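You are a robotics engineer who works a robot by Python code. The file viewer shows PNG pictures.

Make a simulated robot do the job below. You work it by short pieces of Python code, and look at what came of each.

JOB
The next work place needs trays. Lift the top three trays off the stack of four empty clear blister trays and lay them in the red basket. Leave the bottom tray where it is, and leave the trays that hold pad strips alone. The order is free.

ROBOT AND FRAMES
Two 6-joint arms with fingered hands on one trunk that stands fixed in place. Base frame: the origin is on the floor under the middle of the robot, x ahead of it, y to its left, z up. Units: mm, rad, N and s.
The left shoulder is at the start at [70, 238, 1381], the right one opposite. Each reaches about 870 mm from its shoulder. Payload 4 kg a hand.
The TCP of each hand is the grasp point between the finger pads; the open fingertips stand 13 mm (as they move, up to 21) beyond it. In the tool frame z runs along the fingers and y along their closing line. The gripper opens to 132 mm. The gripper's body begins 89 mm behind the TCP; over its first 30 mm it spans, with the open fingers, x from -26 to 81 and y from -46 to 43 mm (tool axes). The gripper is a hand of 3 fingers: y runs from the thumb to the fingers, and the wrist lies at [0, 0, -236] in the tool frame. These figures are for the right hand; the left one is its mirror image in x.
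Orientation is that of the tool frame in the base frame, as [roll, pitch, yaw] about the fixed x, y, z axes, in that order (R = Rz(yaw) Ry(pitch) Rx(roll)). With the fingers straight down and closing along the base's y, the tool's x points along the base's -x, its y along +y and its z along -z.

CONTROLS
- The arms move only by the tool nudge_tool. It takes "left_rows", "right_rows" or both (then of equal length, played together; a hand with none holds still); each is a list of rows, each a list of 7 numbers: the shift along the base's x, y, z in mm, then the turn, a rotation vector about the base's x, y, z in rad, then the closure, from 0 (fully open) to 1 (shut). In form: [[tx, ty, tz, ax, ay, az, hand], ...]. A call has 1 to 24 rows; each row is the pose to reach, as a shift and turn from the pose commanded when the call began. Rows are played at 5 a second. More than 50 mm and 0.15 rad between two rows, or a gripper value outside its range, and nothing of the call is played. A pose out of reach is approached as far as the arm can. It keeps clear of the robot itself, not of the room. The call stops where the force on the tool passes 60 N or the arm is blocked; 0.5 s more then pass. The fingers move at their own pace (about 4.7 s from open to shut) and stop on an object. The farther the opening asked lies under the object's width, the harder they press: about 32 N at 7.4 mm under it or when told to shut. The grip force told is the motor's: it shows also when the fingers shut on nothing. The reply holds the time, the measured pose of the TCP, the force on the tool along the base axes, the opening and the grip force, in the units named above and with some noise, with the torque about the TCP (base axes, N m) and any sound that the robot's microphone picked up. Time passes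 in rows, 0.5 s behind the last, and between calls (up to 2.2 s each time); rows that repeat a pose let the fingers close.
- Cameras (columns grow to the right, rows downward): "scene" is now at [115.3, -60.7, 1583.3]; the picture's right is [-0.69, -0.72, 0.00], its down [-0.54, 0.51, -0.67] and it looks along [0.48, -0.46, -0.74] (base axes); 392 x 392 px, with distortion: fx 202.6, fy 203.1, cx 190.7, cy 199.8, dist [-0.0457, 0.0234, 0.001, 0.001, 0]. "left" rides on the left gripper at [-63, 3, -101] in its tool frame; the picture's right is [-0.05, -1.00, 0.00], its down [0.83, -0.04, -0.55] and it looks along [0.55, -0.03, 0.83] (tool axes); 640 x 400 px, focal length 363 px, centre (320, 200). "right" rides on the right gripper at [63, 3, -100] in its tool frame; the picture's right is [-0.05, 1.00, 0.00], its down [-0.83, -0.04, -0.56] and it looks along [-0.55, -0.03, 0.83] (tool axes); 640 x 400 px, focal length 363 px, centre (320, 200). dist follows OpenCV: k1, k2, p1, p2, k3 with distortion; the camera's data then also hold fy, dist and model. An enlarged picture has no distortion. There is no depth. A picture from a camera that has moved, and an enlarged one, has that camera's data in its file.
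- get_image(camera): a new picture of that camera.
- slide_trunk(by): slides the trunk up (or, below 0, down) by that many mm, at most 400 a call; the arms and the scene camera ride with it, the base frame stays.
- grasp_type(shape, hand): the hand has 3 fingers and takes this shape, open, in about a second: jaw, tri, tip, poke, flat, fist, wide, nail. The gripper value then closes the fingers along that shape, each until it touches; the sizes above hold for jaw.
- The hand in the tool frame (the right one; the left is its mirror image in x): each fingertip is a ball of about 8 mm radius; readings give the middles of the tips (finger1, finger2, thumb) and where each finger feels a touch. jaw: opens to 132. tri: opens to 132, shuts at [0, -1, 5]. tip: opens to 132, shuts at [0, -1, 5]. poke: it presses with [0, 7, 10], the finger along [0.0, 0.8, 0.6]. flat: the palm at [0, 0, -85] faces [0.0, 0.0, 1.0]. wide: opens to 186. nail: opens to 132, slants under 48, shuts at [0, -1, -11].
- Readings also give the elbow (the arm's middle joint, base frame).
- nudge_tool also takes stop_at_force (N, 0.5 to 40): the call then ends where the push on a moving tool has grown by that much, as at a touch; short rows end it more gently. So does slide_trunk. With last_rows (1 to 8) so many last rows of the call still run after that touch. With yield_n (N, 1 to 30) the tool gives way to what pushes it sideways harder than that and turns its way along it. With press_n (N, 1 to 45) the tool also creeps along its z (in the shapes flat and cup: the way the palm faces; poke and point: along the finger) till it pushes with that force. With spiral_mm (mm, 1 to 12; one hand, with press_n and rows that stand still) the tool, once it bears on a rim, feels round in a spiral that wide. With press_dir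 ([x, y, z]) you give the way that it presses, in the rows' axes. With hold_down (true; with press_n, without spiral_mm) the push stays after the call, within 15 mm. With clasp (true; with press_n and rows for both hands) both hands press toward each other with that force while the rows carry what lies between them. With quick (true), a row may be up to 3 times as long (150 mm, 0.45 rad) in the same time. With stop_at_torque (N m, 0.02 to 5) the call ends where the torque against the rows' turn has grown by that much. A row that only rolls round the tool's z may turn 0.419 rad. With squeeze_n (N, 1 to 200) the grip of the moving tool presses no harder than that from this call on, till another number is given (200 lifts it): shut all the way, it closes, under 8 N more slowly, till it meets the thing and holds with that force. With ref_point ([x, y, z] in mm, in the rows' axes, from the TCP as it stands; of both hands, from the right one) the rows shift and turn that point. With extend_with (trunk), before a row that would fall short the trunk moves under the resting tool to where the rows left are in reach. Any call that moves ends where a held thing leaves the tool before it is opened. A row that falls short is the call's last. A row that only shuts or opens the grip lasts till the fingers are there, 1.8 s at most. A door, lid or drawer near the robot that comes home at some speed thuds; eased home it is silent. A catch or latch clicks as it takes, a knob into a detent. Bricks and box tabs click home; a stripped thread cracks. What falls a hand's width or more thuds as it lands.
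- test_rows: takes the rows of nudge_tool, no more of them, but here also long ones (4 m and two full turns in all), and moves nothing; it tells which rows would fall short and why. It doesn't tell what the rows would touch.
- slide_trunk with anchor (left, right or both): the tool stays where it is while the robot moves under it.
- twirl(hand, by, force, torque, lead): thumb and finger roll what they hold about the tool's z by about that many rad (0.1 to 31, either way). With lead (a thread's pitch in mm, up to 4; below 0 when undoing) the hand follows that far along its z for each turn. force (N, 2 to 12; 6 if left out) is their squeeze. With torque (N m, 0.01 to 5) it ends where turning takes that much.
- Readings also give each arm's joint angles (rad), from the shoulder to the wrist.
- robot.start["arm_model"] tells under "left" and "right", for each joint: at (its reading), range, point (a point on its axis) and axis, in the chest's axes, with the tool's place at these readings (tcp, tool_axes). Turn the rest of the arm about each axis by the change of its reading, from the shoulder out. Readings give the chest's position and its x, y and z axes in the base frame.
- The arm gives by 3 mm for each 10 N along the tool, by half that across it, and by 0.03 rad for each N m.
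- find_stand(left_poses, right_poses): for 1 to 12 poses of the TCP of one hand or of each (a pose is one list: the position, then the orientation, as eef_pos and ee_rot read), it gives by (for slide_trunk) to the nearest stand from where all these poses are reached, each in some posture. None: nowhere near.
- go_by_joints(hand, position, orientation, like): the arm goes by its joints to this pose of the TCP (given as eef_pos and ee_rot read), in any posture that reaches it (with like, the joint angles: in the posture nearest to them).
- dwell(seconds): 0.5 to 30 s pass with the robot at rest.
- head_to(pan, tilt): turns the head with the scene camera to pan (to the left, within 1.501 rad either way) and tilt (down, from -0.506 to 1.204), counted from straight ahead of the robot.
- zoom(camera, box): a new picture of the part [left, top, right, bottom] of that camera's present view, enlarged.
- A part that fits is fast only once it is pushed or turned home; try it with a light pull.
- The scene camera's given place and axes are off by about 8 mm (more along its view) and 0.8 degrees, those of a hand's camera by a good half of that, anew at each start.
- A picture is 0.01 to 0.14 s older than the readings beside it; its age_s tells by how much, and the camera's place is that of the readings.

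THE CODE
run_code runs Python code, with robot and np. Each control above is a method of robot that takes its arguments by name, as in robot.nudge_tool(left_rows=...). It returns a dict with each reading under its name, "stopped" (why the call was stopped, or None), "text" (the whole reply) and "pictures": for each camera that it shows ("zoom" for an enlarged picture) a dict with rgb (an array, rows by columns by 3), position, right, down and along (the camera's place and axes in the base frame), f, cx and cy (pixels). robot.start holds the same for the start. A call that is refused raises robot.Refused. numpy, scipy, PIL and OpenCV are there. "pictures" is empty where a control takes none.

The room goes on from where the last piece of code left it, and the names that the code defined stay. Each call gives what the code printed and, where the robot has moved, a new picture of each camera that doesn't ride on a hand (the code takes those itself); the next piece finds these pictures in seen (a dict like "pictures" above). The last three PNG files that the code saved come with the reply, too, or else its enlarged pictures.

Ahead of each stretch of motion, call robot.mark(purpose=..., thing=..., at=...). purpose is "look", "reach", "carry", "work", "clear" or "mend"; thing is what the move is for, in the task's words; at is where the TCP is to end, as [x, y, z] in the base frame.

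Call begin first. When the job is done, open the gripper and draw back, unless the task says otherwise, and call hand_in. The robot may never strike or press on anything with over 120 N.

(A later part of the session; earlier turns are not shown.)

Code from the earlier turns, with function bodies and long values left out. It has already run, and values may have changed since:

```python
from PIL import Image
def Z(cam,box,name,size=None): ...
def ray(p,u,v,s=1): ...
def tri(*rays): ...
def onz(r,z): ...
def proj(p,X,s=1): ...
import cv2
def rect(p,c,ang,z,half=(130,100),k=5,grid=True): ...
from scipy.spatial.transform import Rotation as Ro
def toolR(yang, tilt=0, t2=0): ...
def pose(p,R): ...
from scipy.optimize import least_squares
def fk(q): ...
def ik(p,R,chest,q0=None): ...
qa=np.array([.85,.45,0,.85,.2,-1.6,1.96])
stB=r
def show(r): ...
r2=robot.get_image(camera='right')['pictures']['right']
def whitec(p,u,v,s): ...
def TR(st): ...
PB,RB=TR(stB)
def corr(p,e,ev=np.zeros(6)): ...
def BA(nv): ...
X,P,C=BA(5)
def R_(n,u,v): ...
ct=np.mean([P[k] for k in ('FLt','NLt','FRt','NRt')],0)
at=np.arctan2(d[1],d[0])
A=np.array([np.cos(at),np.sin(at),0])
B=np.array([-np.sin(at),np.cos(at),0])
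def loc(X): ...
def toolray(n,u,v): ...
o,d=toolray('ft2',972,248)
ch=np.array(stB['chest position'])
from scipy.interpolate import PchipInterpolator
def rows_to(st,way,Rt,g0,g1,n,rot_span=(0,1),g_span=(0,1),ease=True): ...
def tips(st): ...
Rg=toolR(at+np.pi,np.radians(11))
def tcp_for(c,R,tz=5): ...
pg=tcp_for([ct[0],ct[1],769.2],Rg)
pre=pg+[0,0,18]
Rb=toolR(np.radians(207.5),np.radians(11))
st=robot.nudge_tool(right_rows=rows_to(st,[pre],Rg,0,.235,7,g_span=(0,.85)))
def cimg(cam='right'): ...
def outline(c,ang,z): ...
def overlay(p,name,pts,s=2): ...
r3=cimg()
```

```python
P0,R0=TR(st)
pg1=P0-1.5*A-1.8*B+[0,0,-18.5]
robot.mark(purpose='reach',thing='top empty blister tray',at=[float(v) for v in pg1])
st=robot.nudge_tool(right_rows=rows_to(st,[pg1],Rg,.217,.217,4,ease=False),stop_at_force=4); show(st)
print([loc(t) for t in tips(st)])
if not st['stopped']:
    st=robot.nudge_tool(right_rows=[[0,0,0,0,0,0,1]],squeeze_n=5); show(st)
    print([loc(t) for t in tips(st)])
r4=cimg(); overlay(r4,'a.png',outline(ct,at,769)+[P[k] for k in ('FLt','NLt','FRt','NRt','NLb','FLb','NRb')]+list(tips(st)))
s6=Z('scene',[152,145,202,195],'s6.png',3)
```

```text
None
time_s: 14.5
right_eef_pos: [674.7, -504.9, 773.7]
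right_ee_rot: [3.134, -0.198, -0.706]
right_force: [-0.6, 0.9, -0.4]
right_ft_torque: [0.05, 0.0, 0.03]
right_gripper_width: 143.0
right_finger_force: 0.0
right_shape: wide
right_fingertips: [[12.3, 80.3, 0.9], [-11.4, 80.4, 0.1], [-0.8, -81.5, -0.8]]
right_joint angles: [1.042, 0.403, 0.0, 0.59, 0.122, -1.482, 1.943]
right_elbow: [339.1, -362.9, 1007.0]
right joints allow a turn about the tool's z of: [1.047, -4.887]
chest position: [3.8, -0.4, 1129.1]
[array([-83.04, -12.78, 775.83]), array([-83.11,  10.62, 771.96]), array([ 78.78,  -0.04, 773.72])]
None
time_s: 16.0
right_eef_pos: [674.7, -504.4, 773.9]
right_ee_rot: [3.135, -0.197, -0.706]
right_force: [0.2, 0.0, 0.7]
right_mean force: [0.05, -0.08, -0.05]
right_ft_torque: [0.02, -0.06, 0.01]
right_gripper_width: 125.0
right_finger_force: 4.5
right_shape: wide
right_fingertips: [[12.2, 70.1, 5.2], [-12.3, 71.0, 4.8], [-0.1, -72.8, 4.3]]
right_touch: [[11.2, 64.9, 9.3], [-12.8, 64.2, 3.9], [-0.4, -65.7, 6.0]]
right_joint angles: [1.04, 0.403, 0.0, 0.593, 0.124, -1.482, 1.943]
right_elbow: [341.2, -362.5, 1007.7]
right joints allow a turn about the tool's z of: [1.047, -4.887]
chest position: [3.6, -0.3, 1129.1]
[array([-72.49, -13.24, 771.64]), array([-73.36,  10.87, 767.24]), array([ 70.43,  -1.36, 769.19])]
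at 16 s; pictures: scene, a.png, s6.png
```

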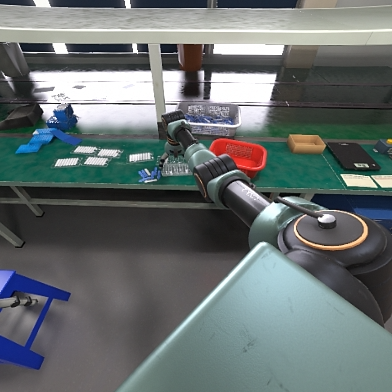

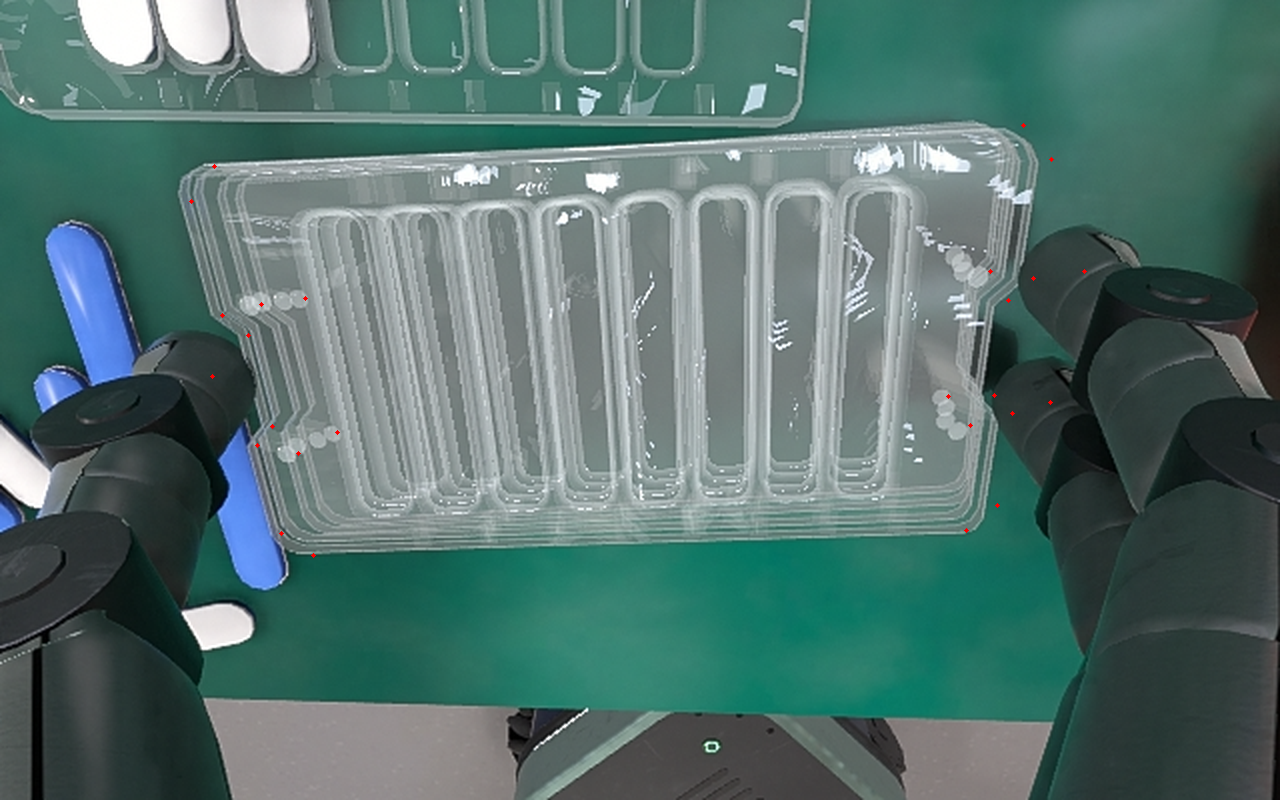

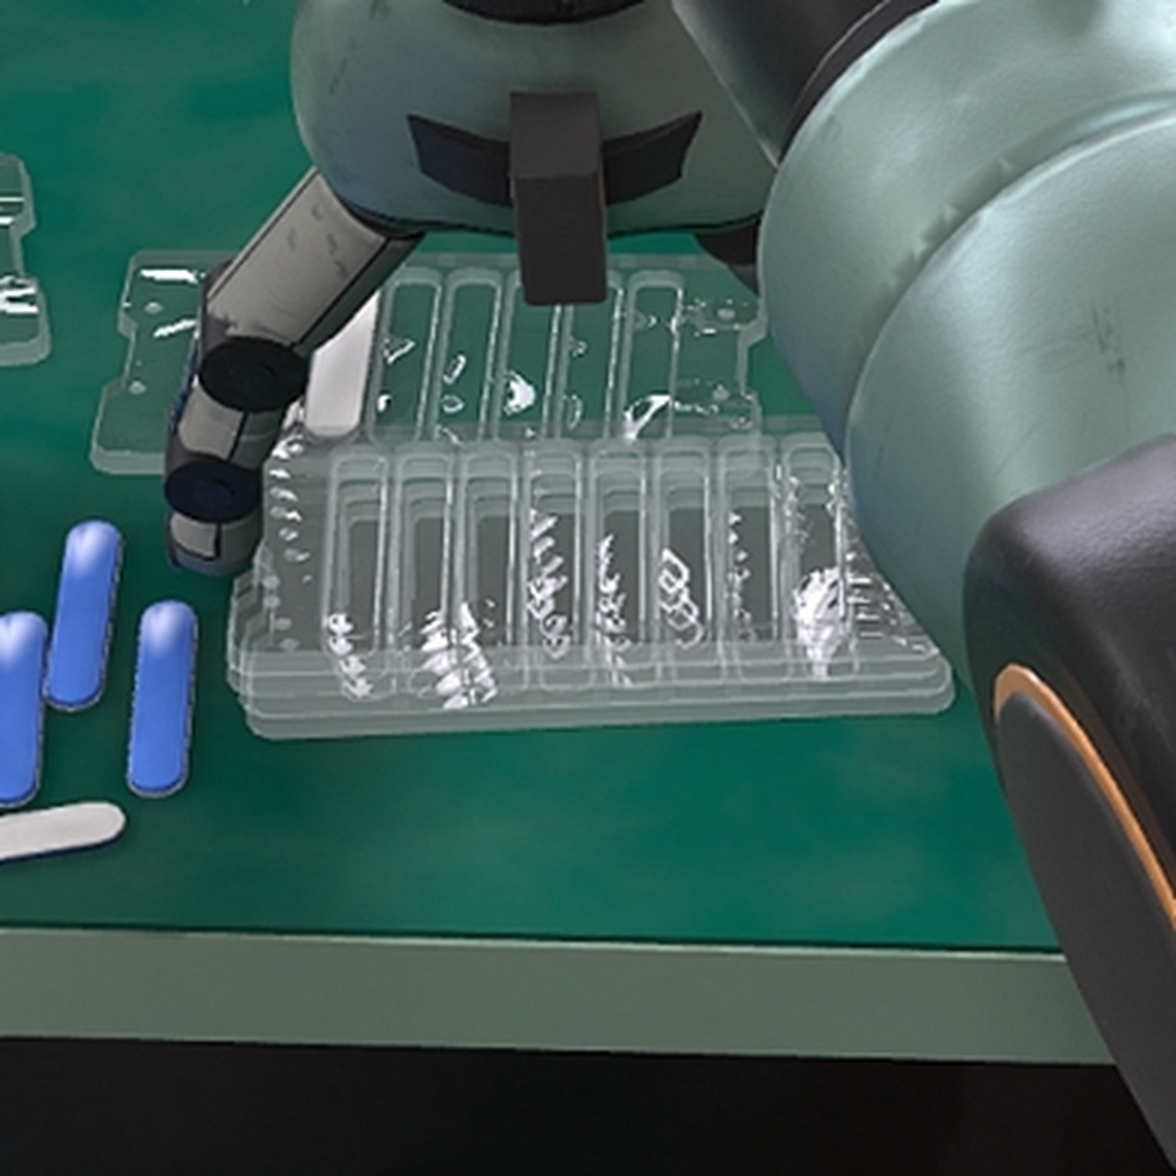

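```python
stG=st
P0,R0=TR(st)
robot.mark(purpose='carry',thing='top empty blister tray',at=[515,-717,768])
st=robot.nudge_tool(right_rows=[[0,0,z,0,0,0,1] for z in (3,9,19,32)]); show(st)
r5=cimg(); overlay(r5,'a.png',[P[k] for k in ('NLb','FLb','NRb')])
s7=Z('scene',[152,145,202,195],'s7.png',3)
```

```text
stopped in row 4 (right hand): the held thing left the tool; the commanded pose is now the measured one
time_s: 17.2
right_eef_pos: [674.5, -504.3, 805.1]
right_ee_rot: [3.135, -0.198, -0.706]
right_force: [-0.7, 0.6, 0.4]
right_ft_torque: [-0.04, -0.01, -0.01]
right_gripper_width: 115.6
right_finger_force: 0.0
right_shape: wide
right_fingertips: [[12.1, 63.9, 6.4], [-12.4, 63.5, 6.5], [0.1, -66.3, 5.5]]
right_joint angles: [1.052, 0.412, 0.0, 0.668, 0.124, -1.571, 1.944]
right_elbow: [341.4, -368.9, 1009.5]
right joints allow a turn about the tool's z of: [1.047, -4.887]
chest position: [3.6, -0.3, 1129.1]
stopped in row 4 (right hand): the held thing left the tool; the commanded pose is now the measured one
at 18 s; pictures: scene, a.png, s7.png
```

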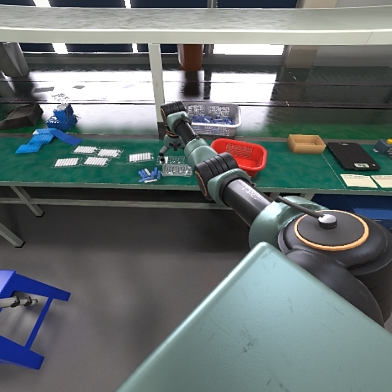

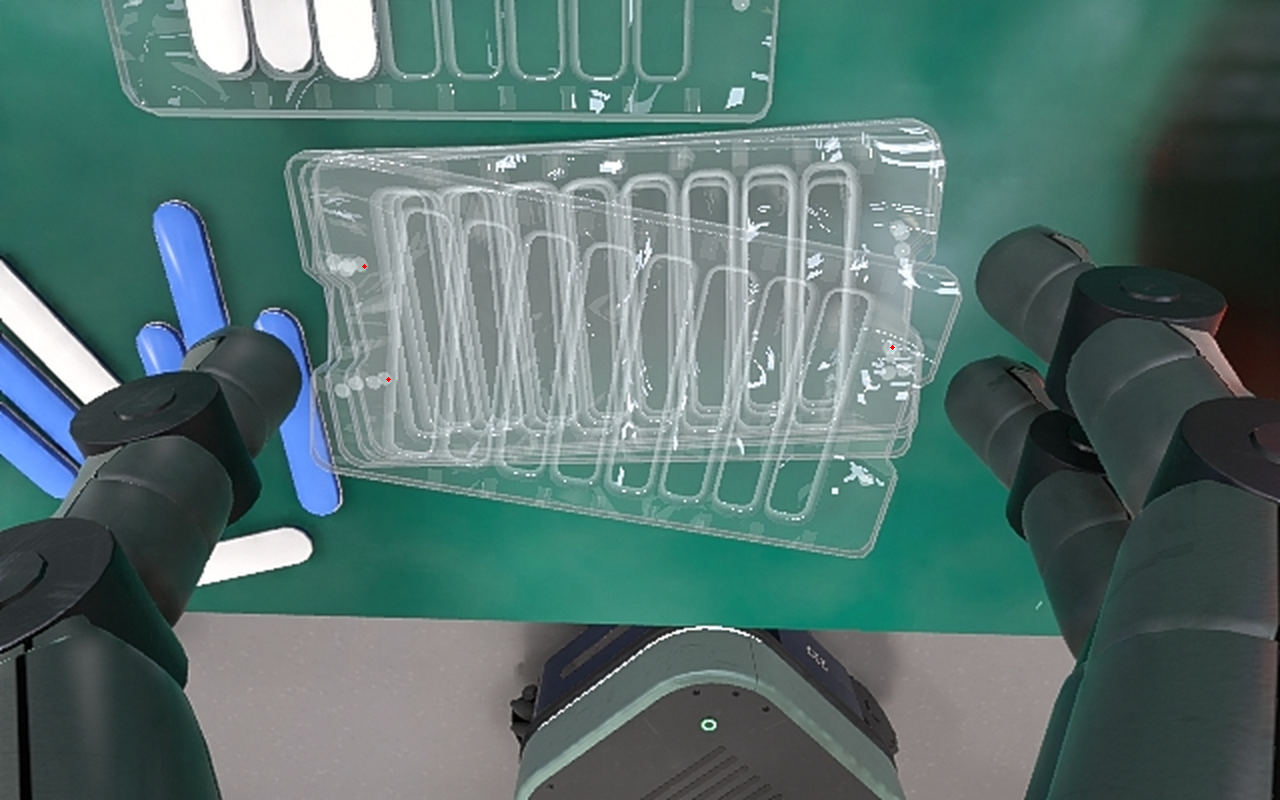

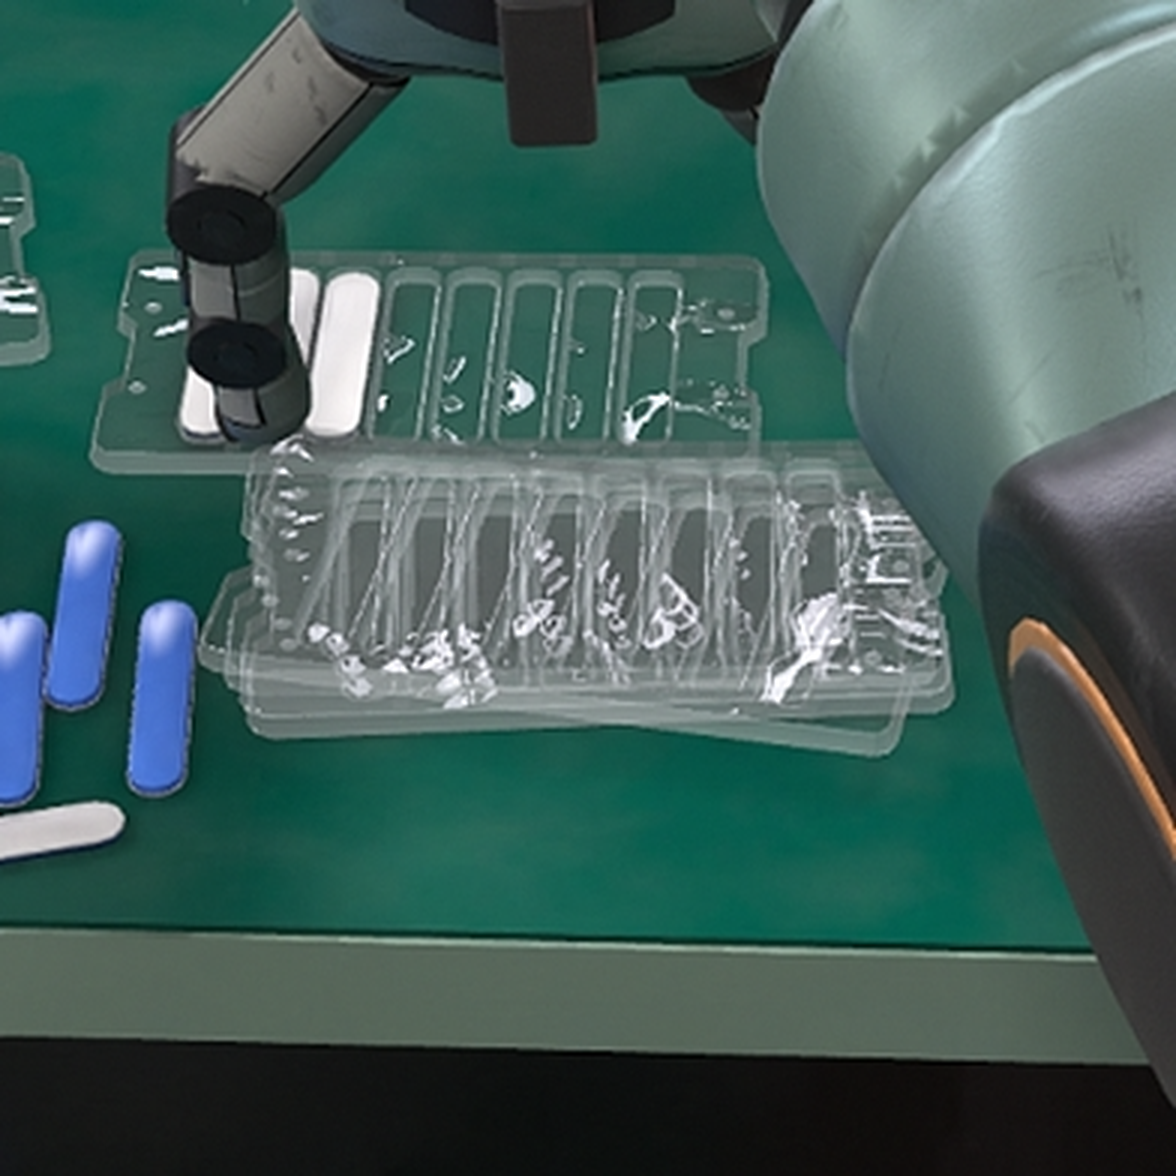

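```python
stL=st
def CZ(cam,box,name,size):
    z=Z(cam,box,name,size); return corr(z,X[:6] if cam=='right' else X[6:12])
m1=CZ('right',[110,65,270,255],'m1.png',2.5)
m2=CZ('right',[380,50,500,290],'m2.png',2.5)
print(m1['rgb'].shape,m2['rgb'].shape)
def tr(p,s_,u,v,s=2):
    P0,R0=TR(s_);o,d=ray(p,u,v,s); return R0.T@(o-P0),R0.T@d
for nm,p,s_,th,f1 in [('125',r4,stG,(107,405),(1178,290)),('115',r5,stL,(146,400),(1149,285))]:
    ft=np.array(s_['right_fingertips'])
    o,d=tr(p,s_,*th); a=o+d*(10.3-o[0])/d[0]
    o,d=tr(p,s_,*f1); b=o+d*(20.5-o[0])/d[0]
    print(nm,'thumb DIP',a,ft[2],'f1 DIP',b,ft[0])
Image.fromarray(rect(r5,ct,at,769,half=(100,70),k=7)).save('a.png')
```

```text
(400, 640, 3) (400, 640, 3)
125 thumb DIP [ 10.3  -70.74 -20.29] [ -0.1 -72.8   4.3] f1 DIP [ 20.5   66.39 -19.75] [12.2 70.1  5.2]
115 thumb DIP [ 10.3  -66.95 -17.86] [  0.1 -66.3   5.5] f1 DIP [ 20.5   65.73 -16.54] [12.1 63.9  6.4]
at 20 s; pictures: m1.png, m2.png, a.png
```

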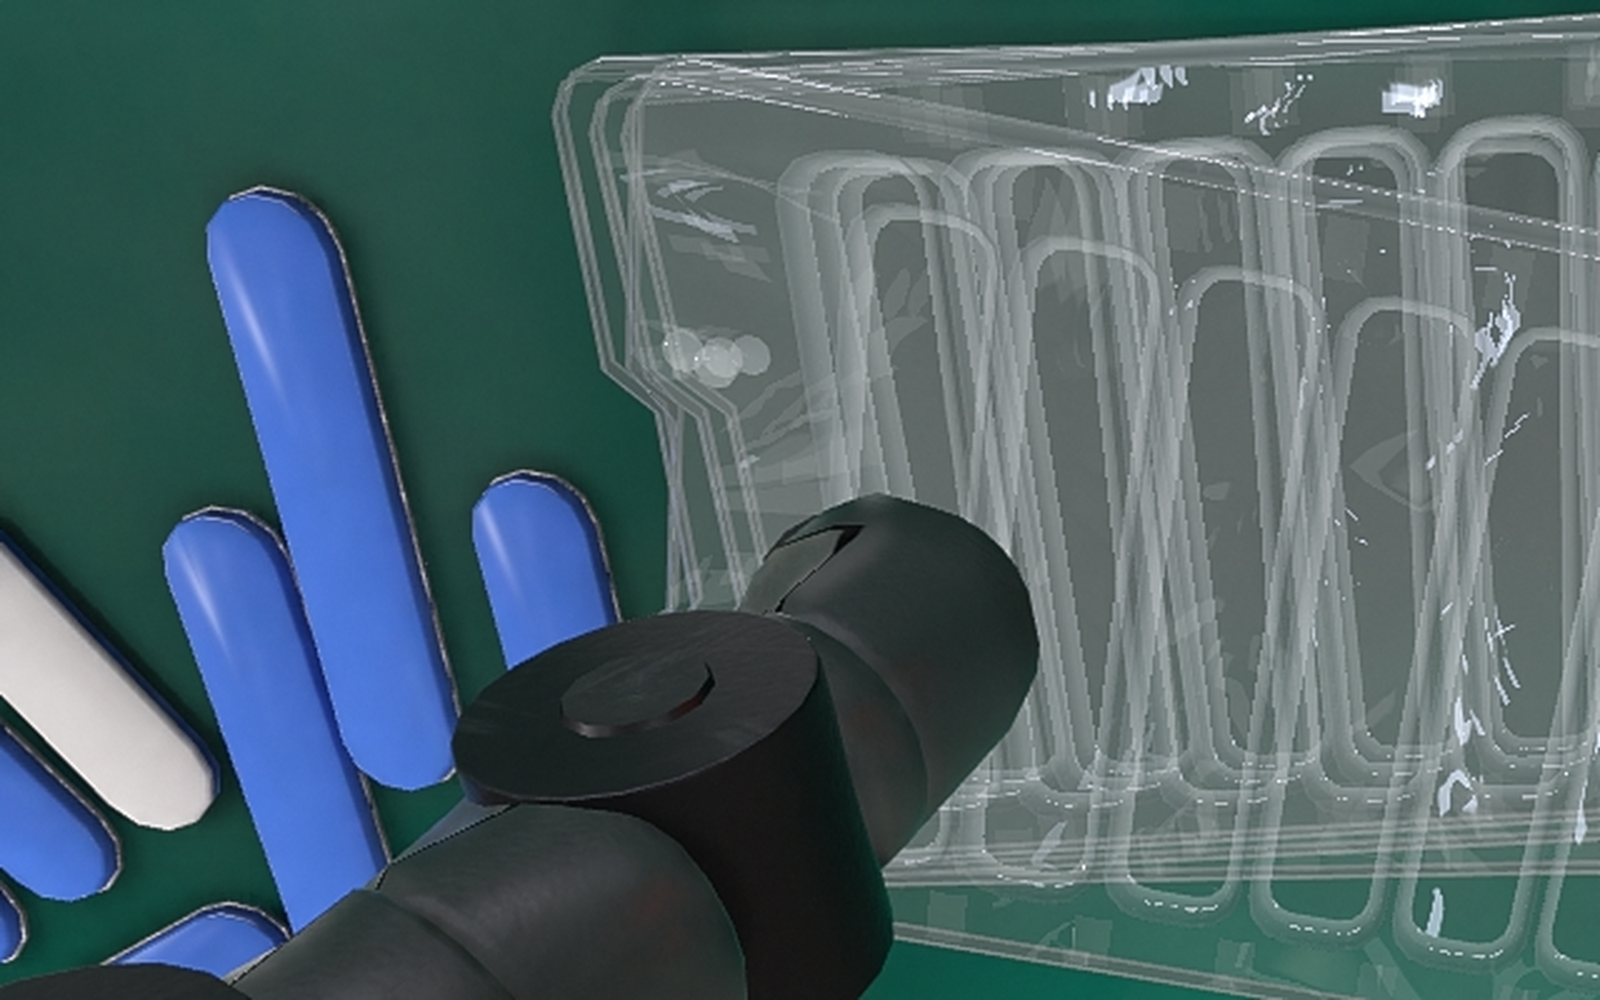

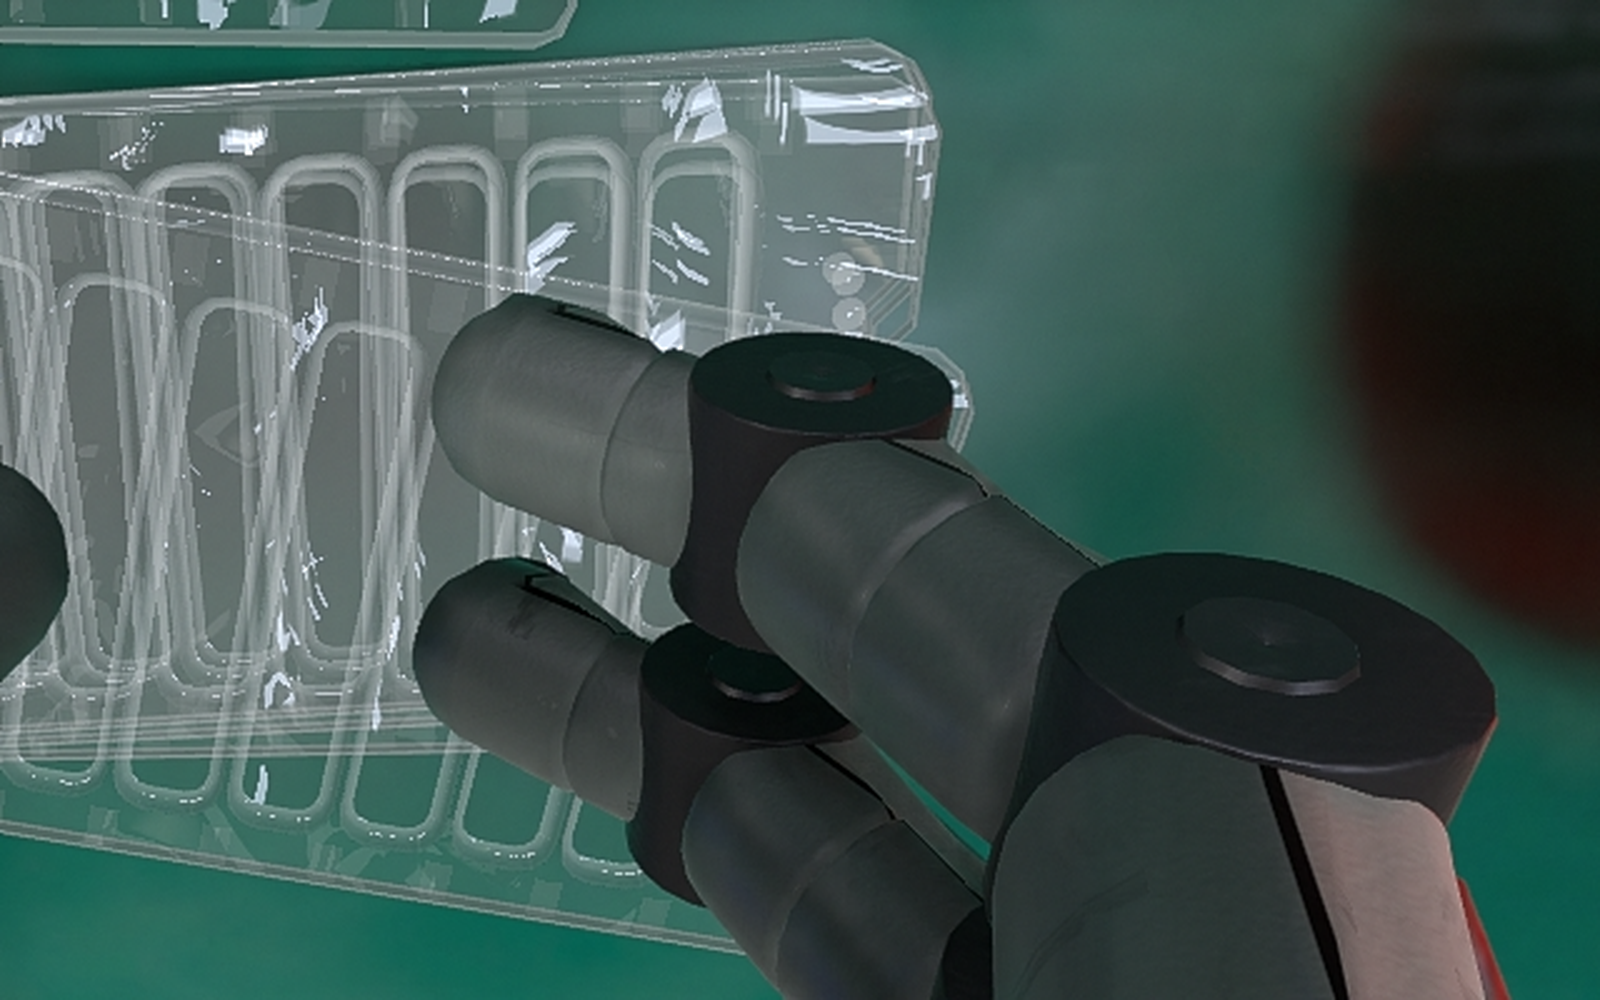

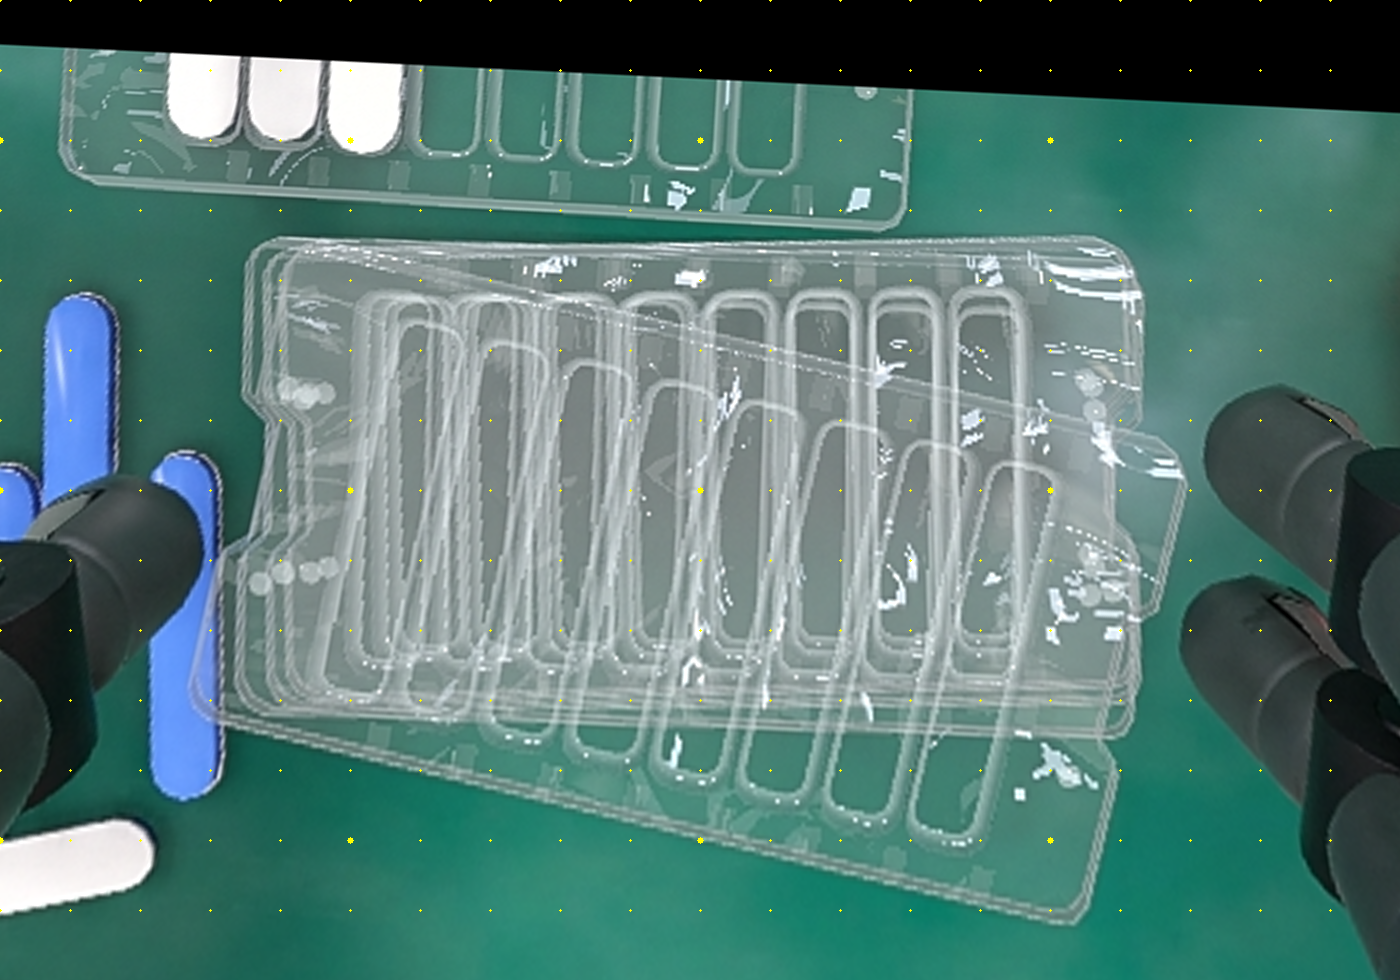

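```python
def unrect(p,u,v,z,z0=769,c=ct,k=7,half=(100,70)):
    Xp=np.array([c[0],c[1],z0])-(u/k-half[0])*A+(v/k-half[1])*B
    o=p['position']; return onz((o,Xp-o),z)
def fitpose(pts,model):
    pts=np.array(pts)[:,:2];model=np.array(model,float)
    def f(x):
        c,s=np.cos(x[2]),np.sin(x[2]); return ((model@np.array([[c,s],[-s,c]]))*x[3]+x[:2]-pts).ravel()
    r=least_squares(f,[*pts.mean(0),at,1]); return r.x,np.abs(r.fun).max()
DM=[(58.8,-13.45),(58.8,13.45),(-58.8,-13.45),(-58.8,13.45)]
T={}
for nm,z,uv in [('3',765.1,[(290,389),(285,573),(1094,411),(1091,593)]),('2',760.65,[(307,393),(311,571),(1090,384),(1093,562)]),('1',756.2,[(324,393),(329,567),(1087,380),(1090,553)])]:
    x,e=fitpose([unrect(r5,*q,z) for q in uv],DM);T[nm]=x; print(nm,loc(np.r_[x[:2],z]),np.degrees(x[2]),round(x[3],4),e)
x,e=fitpose([unrect(r5,*q,768.5) for q in [(1158,607),(1118,768),(222,549),(259,583)]],[(-66,-11.8),(-66,11.8),(66,11.8),(58.8,13.45)]);T['4']=x;print('4',x,loc(np.r_[x[:2],0]),np.degrees(x[2]),round(x[3],4),e)
for nm,p,th,f1,ft in [('134',r3,(80,412),(1220,294),[[11.9, 76.0, 3.0], [-12.1, 75.9, 3.3], [-0.4, -77.6, 3.0]])]:
    o,d=tr(r4,stG,*th); a=o+d*(10.3-o[0])/d[0]
    o,d=tr(r4,stG,*f1); b=o+d*(20.5-o[0])/d[0]
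    print(nm,a,ft[2],b,ft[0])
PG,RG=TR(stG); print('touch',[loc(PG+RG@np.array(t)) for t in stG['right_touch']])
print('top in grip',[loc(onz(ray(r4,*q,2),769.5)) for q in [(248,305),(287,454),(977,277),(957,431)]],'bottom',[loc(onz(ray(r4,*q,2),756.2)) for q in [(299,299),(333,433),(941,397)]])
ch=np.array(st['chest position'])
for t in (5,6,7,8,9):
    R=toolR(T['4'][2]+np.pi,np.radians(t)); p=tcp_for([*T['4'][:2],766],R)
    print(t,ik(p,R,ch,qa)[:2],robot.test_rows(right_rows=rows_to(st,[p],R,.2,.2,3))['text'].split('\n')[0])
```

```text
3 [  1.6   1.3 765.1] 48.13858539385422 1.0038 0.20282333731199742
2 [  0.24   0.44 760.65] 50.30303862615669 1.0042 0.15645031594317516
1 [ -0.74   0.96 756.2 ] 50.65106290791763 1.006 0.12385241718862972
4 [ 667.07 -492.41    0.63    1.01] [ 1.85 13.14  0.  ] 36.260281496831674 1.0061 1.065424152262267
134 [ 10.3  -73.44 -21.77] [-0.4, -77.6, 3.0] [ 20.5   70.39 -21.28] [11.9, 76.0, 3.0]
touch [array([-67.32, -13.07, 767.39]), array([-66.55,  11.52, 767.99]), array([ 63.32,  -1.38, 767.51])]
top in grip [array([ 60.99, -13.41, 769.5 ]), array([ 60.8 ,  13.59, 769.5 ]), array([-56.85, -12.5 , 769.5 ]), array([-56.76,  14.54, 769.5 ])] bottom [array([ 59.04, -11.  , 756.2 ]), array([ 58.35,  15.7 , 756.2 ]), array([-58.93,  13.56, 756.2 ])]
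5 (array([ 1.26,  0.38,  0.  ,  0.19,  0.07, -1.39,  2.14]), np.float64(3.1044277222408776)) every row is in reach
6 (array([ 1.26,  0.38,  0.  ,  0.19,  0.06, -1.38,  2.14]), np.float64(0.3754853322685727)) every row is in reach
7 (array([ 1.15,  0.38,  0.  ,  0.38,  0.08, -1.46,  2.16]), np.float64(1.6195519868920433e-12)) every row is in reach
8 (array([ 1.11,  0.38,  0.  ,  0.47,  0.09, -1.49,  2.17]), np.float64(5.2040809405044e-13)) every row is in reach
9 (array([ 1.07,  0.38,  0.  ,  0.54,  0.09, -1.51,  2.18]), np.float64(1.2900619679120341e-12)) every row is in reach
at 21 s; pictures: scene
```

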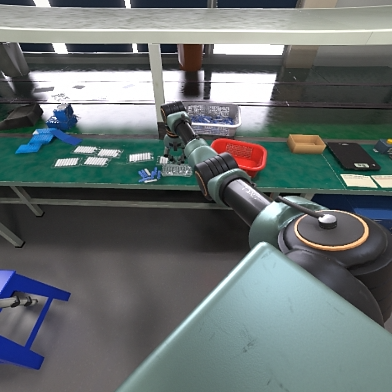

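```python
def sdist(pt,x):
    poly=np.array(outline(x[:2],x[2],0))[:,:2].astype('f4')
    return -cv2.pointPolygonTest(poly,(float(pt[0]),float(pt[1])),True)
def tp(x,u,w): 
    c,s=np.cos(x[2]),np.sin(x[2]); return np.array([x[0]+c*u-s*w,x[1]+s*u+c*w])
for nm,r_,opts in [('thumb',9,[(71.5,0),(71.5,3),(75,14),(75,18)]),('finger',8,[(-74,w) for w in (-24,-18,-15,-12,-10,9,12,14)])]:
    for u,w in opts:
        d=sdist(tp(T['4'],u,w),T['3'])
        print(nm,w,[round(np.hypot(d,max(0,z-763.2))-r_,1) for z in (763,765,766,767,768,769)])
```

```text
thumb 0 [np.float64(-1.6), np.float64(-1.4), np.float64(-1.1), np.float64(-0.7), np.float64(-0.2), np.float64(0.4)]
thumb 3 [np.float64(-1.0), np.float64(-0.8), np.float64(-0.5), np.float64(-0.1), np.float64(0.4), np.float64(0.9)]
thumb 14 [np.float64(1.4), np.float64(1.5), np.float64(1.7), np.float64(2.0), np.float64(2.4), np.float64(2.9)]
thumb 18 [np.float64(2.0), np.float64(2.2), np.float64(2.4), np.float64(2.7), np.float64(3.0), np.float64(3.5)]
finger -24 [np.float64(6.1), np.float64(6.2), np.float64(6.3), np.float64(6.6), np.float64(6.9), np.float64(7.2)]
finger -18 [np.float64(2.4), np.float64(2.6), np.float64(2.8), np.float64(3.1), np.float64(3.5), np.float64(3.9)]
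finger -15 [np.float64(1.6), np.float64(1.7), np.float64(2.0), np.float64(2.3), np.float64(2.7), np.float64(3.2)]
finger -12 [np.float64(0.9), np.float64(1.1), np.float64(1.4), np.float64(1.7), np.float64(2.1), np.float64(2.7)]
finger -10 [np.float64(0.5), np.float64(0.7), np.float64(1.0), np.float64(1.3), np.float64(1.8), np.float64(2.3)]
finger 9 [np.float64(-0.6), np.float64(-0.4), np.float64(-0.1), np.float64(0.3), np.float64(0.8), np.float64(1.4)]
finger 12 [np.float64(1.1), np.float64(1.2), np.float64(1.5), np.float64(1.8), np.float64(2.3), np.float64(2.8)]
finger 14 [np.float64(2.2), np.float64(2.3), np.float64(2.5), np.float64(2.8), np.float64(3.2), np.float64(3.7)]
at 21 s; pictures: none, as the robot has not moved
```

```python
th=tp(T['4'],75,16); fm=tp(T['4'],-74,-1.5)
d=th-fm; ag=np.arctan2(d[1],d[0]); mid=(th+fm)/2-0.7*d/np.linalg.norm(d)
Rg2=toolR(ag+np.pi,np.radians(6)); pg2=tcp_for([*mid,765.7],Rg2,4)
print(np.degrees(ag),pg2,ik(pg2,Rg2,ch,qa)[:2])
robot.mark(purpose='mend',thing='top empty blister tray that slipped',at=[float(v) for v in pg2])
rows=rows_to(st,[pg2+[0,0,27]],Rg2,.22,.22,20)
st=robot.nudge_tool(right_rows=rows); show(st)
def tloc(Xp,x):
    c,s=np.cos(x[2]),np.sin(x[2]); d=Xp[:2]-x[:2]; return np.array([c*d[0]+s*d[1],-s*d[0]+c*d[1],Xp[2]])
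print([tloc(t,T['4']) for t in tips(st)])
r6=cimg(); overlay(r6,'a.png',outline(T['4'][:2],T['4'][2],768.5)+[np.r_[tp(T['3'],*m),765.1] for m in DM]+list(tips(st)))
Image.fromarray(rect(r6,T['4'][:2],T['4'][2],769,half=(100,70),k=7)).save('b.png')
```

```text
42.958962584419446 [ 662.39 -486.44  769.68] (array([ 1.1 ,  0.39,  0.  ,  0.48,  0.12, -1.51,  2.05]), np.float64(2.4958314904387946e-13))
None
time_s: 26.7
right_eef_pos: [664.0, -487.0, 797.4]
right_ee_rot: [3.138, -0.106, -0.818]
right_force: [-0.9, -0.1, 0.3]
right_ft_torque: [0.0, 0.0, -0.02]
right_gripper_width: 143.4
right_finger_force: 0.0
right_shape: wide
right_fingertips: [[11.8, 80.1, 2.7], [-11.4, 80.4, 2.0], [0.1, -82.8, -0.7]]
right_joint angles: [1.079, 0.396, 0.0, 0.611, 0.134, -1.625, 2.059]
right_elbow: [346.3, -360.0, 1015.9]
right joints allow a turn about the tool's z of: [0.873, -5.061]
chest position: [3.7, -0.4, 1129.1]
[array([-77.38, -15.31, 796.25]), array([-80.44,   7.63, 794.49]), array([ 82.94,  16.03, 797.81])]
at 27 s; pictures: scene, a.png, b.png
```

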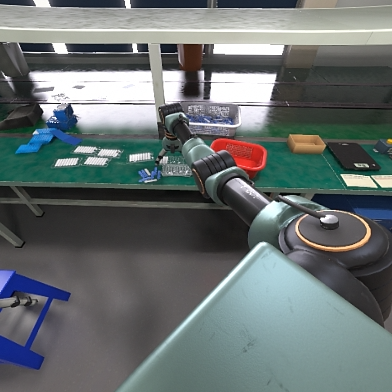

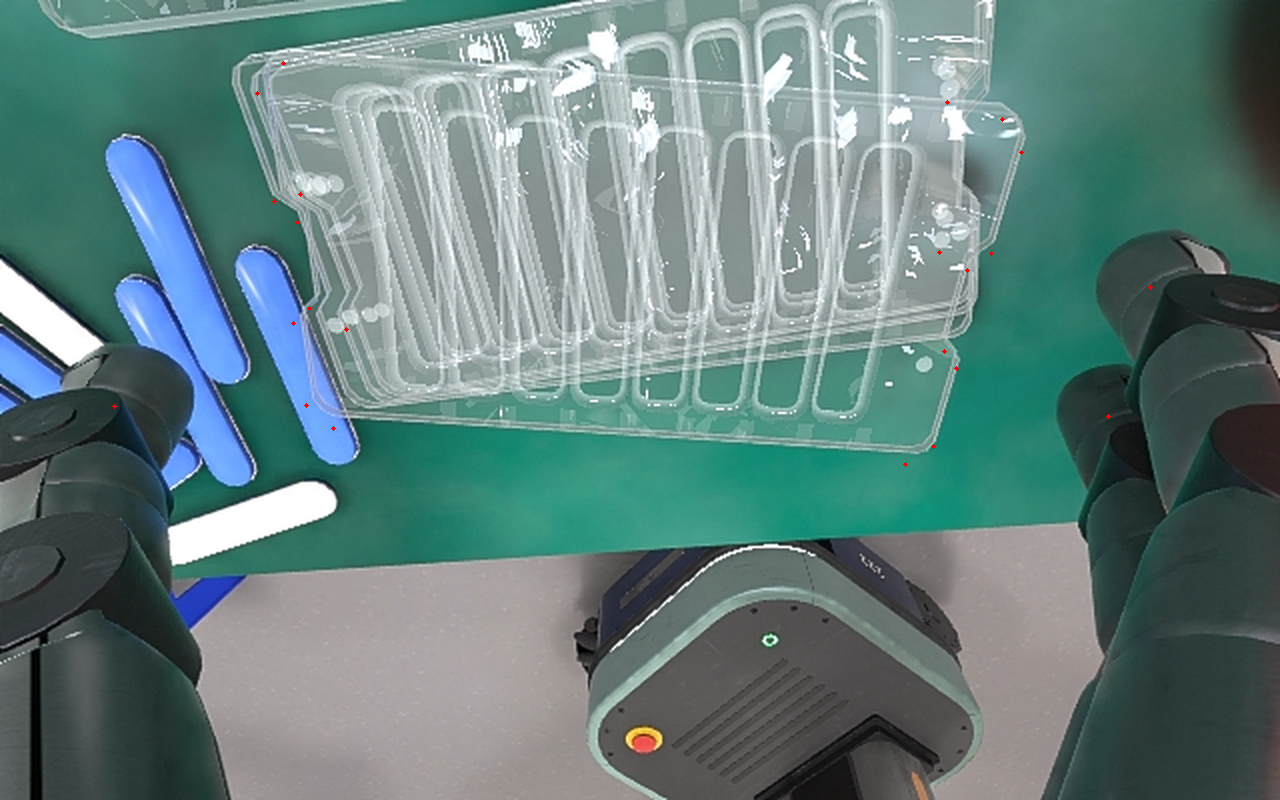

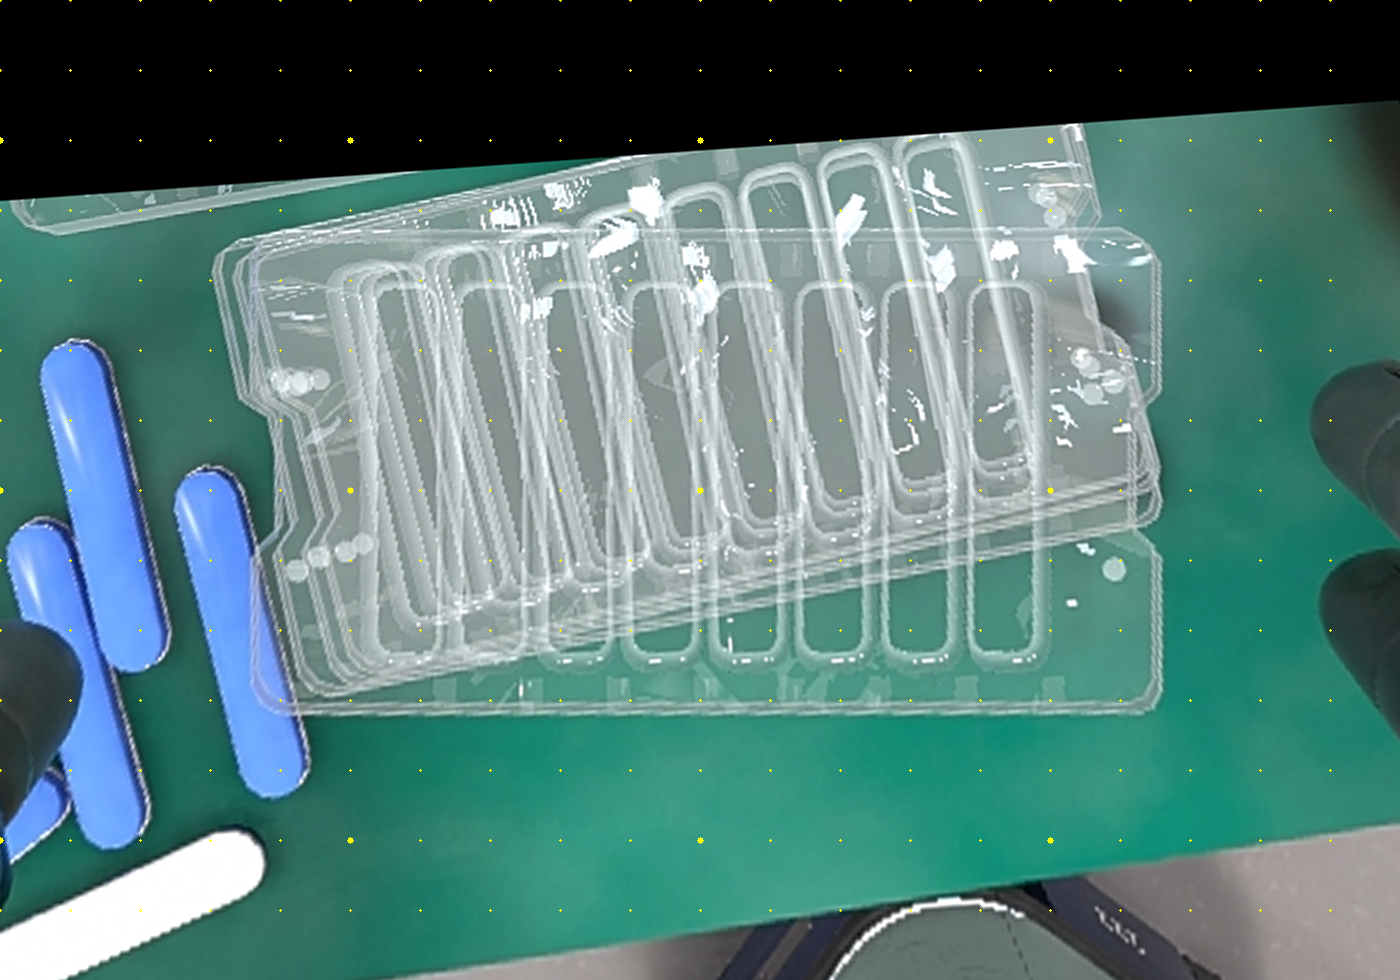

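```python
def camtool(p,s_):
    P0,R0=TR(s_); return R0.T@(p['position']-P0), np.degrees(Ro.from_matrix(R0.T@np.c_[p['right'],p['down'],p['along']]).as_rotvec())
for nm,p,s_ in [('r2',corr(r2,X[:6]),stB),('r4',r4,stG),('r5',r5,stL),('r6',r6,st)]: print(nm,p['position'],*camtool(p,s_))
for i in range(4):
    p=cimg(); print(p['position'],*camtool(p,st))
r7=p
Image.fromarray(rect(r7,T['4'][:2],T['4'][2],769,half=(100,70),k=7)).save('b.png')
```

```text
r2 [ 673.9  -520.87  974.28] [  61.02    4.77 -100.1 ] [-25.55 -26.86  90.03]
r4 [ 703.44 -531.82  884.79] [  60.6     2.88 -100.96] [-25.52 -26.81  89.77]
r5 [ 703.94 -532.62  916.39] [  61.87    3.11 -101.08] [-25.78 -26.87  89.82]
r6 [ 694.82 -527.54  901.69] [ 61.4    5.58 -98.33] [-25.57 -26.96  89.85]
[ 694.82 -527.54  901.69] [ 61.4    5.58 -98.33] [-25.57 -26.96  89.85]
[ 694.82 -527.54  901.69] [ 61.4    5.58 -98.33] [-25.57 -26.96  89.85]
[ 694.82 -527.54  901.69] [ 61.4    5.58 -98.33] [-25.57 -26.96  89.85]
[ 694.82 -527.54  901.69] [ 61.4    5.58 -98.33] [-25.57 -26.96  89.85]
at 27 s; pictures: b.png
```

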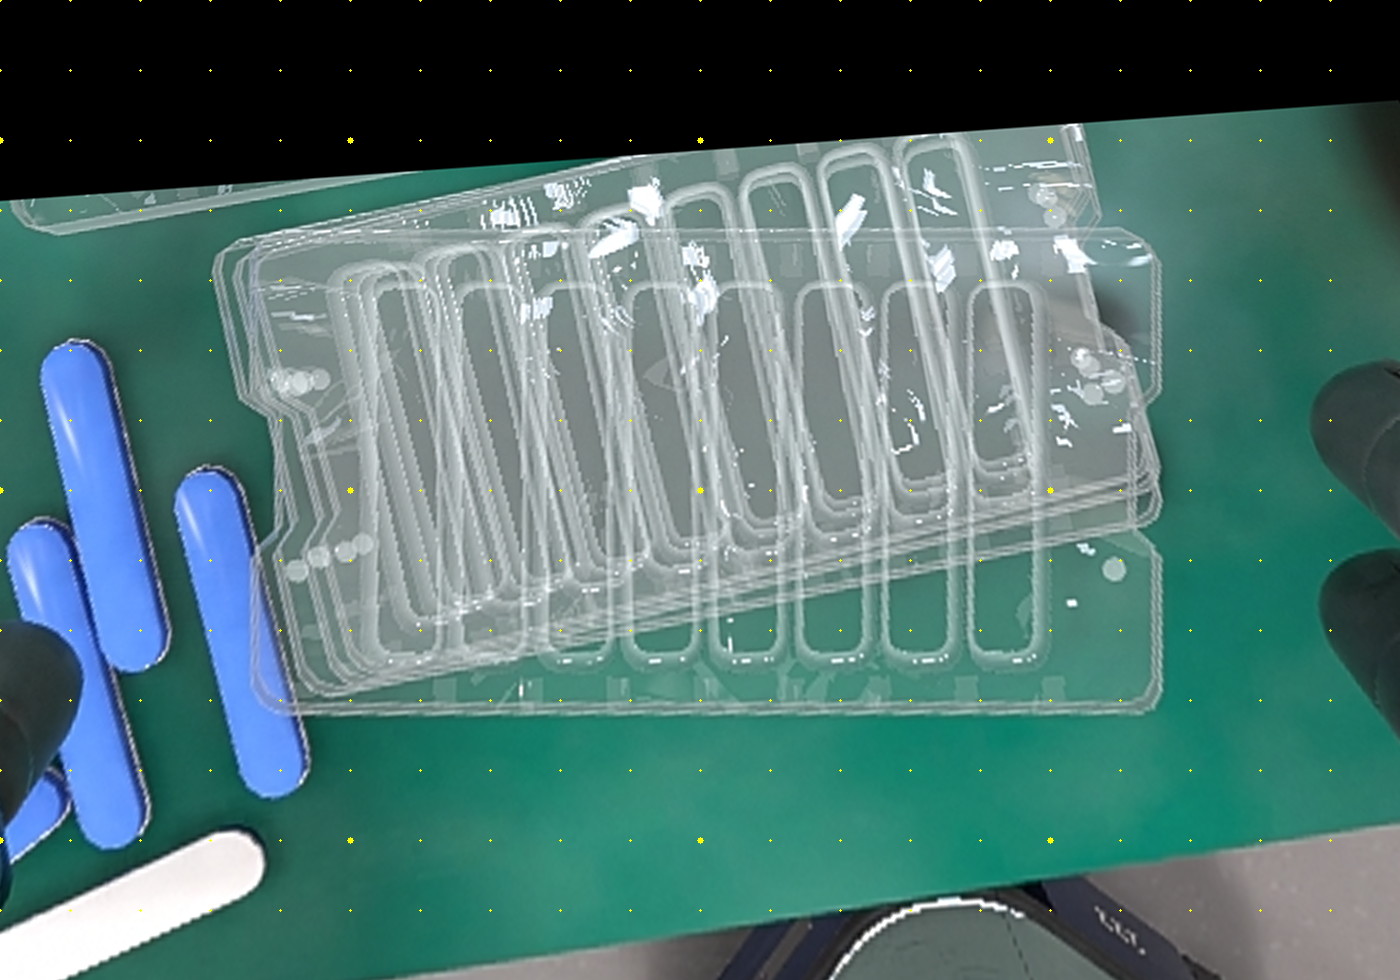

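```python
q=C['r2'][0]; CT=RB.T@(q['position']-PB); CR=RB.T@np.c_[q['right'],q['down'],q['along']]
def fix(p,s_):
    P0,R0=TR(s_); q=dict(p); q['position']=P0+R0@CT; q['right'],q['down'],q['along']=(R0@CR).T; return q
def dots_pose(p,s_,pix,model):
    q=fix(p,s_); z=765
    for _ in range(4):
        x,e=fitpose([onz(ray(q,*uv),z) for uv in pix],model); z=q['position'][2]-(q['position'][2]-z)/x[3]
    return x,z,e
def rect2pix(p,c,ang,z0,uvs,k=7,half=(100,70)):
    a=np.array([np.cos(ang),np.sin(ang),0]);b=np.array([-np.sin(ang),np.cos(ang),0])
    return [proj(p,np.array([c[0],c[1],z0])-(u/k-half[0])*a+(v/k-half[1])*b) for u,v in uvs]
x,z,e=dots_pose(r4,stG,[np.array(q)/2 for q in [(248,305),(287,454),(977,277),(957,431)]],DM)
print('first grip',z,e,[tloc(t,x)-[0,0,z] for t in tips(stG)],[tloc(PG+RG@np.array(t),x)-[0,0,z] for t in stG['right_touch']])
x4,z4_,e=dots_pose(r7,st,rect2pix(r7,T['4'][:2],T['4'][2],769,[(295,385),(297,571),(1113,383),(1114,570)]),DM)
print('now',x4,z4_,e,[tloc(t,x4)-[0,0,z4_] for t in tips(st)])
th=tp(x4,75,16.5); fm=tp(x4,-74,-1.5); d=th-fm; mid=(th+fm)/2-0.9*d/np.linalg.norm(d)
pg2=tcp_for([*mid,z4_-1.1-2.1],TR(st)[1],4.2); print(pg2,pg2-TR(st)[0])
assert np.linalg.norm((pg2-TR(st)[0])-[0,0,-26.5])<4
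robot.mark(purpose='mend',thing='top empty blister tray that slipped',at=[float(v) for v in pg2])
st=robot.nudge_tool(right_rows=rows_to(st,[pg2],None,.22,.22,4,ease=False),stop_at_force=4); show(st)
r8=fix(cimg(),st)
Image.fromarray(rect(r8,x4[:2],x4[2],769.5,half=(100,70),k=7)).save('b.png')
```

```text
first grip 768.8487238999487 0.16256731056557783 [array([-72.71, -14.35,   2.79]), array([-73.87,   9.75,  -1.6 ]), array([70.05, -0.78,  0.34])] [array([-67.54, -14.12,  -1.46]), array([-67.07,  10.48,  -0.86]), array([62.94, -0.88, -1.34])]
now [ 667.54 -493.02    0.63    1.  ] 769.6753884506188 0.1479033478395877 [array([-77.39, -14.61,  26.57]), array([-80.47,   8.33,  24.82]), array([82.9 , 16.87, 28.14])]
[ 662.57 -486.95  770.65] [ -1.43   0.05 -26.75]
None
time_s: 28.2
right_eef_pos: [661.0, -484.2, 769.7]
right_ee_rot: [3.138, -0.104, -0.818]
right_force: [-0.4, 0.0, -0.7]
right_ft_torque: [-0.02, 0.0, -0.02]
right_gripper_width: 143.4
right_finger_force: 0.0
right_shape: wide
right_fingertips: [[11.8, 80.1, 2.7], [-11.4, 80.4, 2.0], [0.1, -82.8, -0.7]]
right_joint angles: [1.066, 0.387, 0.0, 0.548, 0.133, -1.552, 2.059]
right_elbow: [339.7, -357.9, 1015.7]
right joints allow a turn about the tool's z of: [0.873, -5.061]
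chest position: [3.8, -0.4, 1129.1]
at 28 s; pictures: scene, b.png
```

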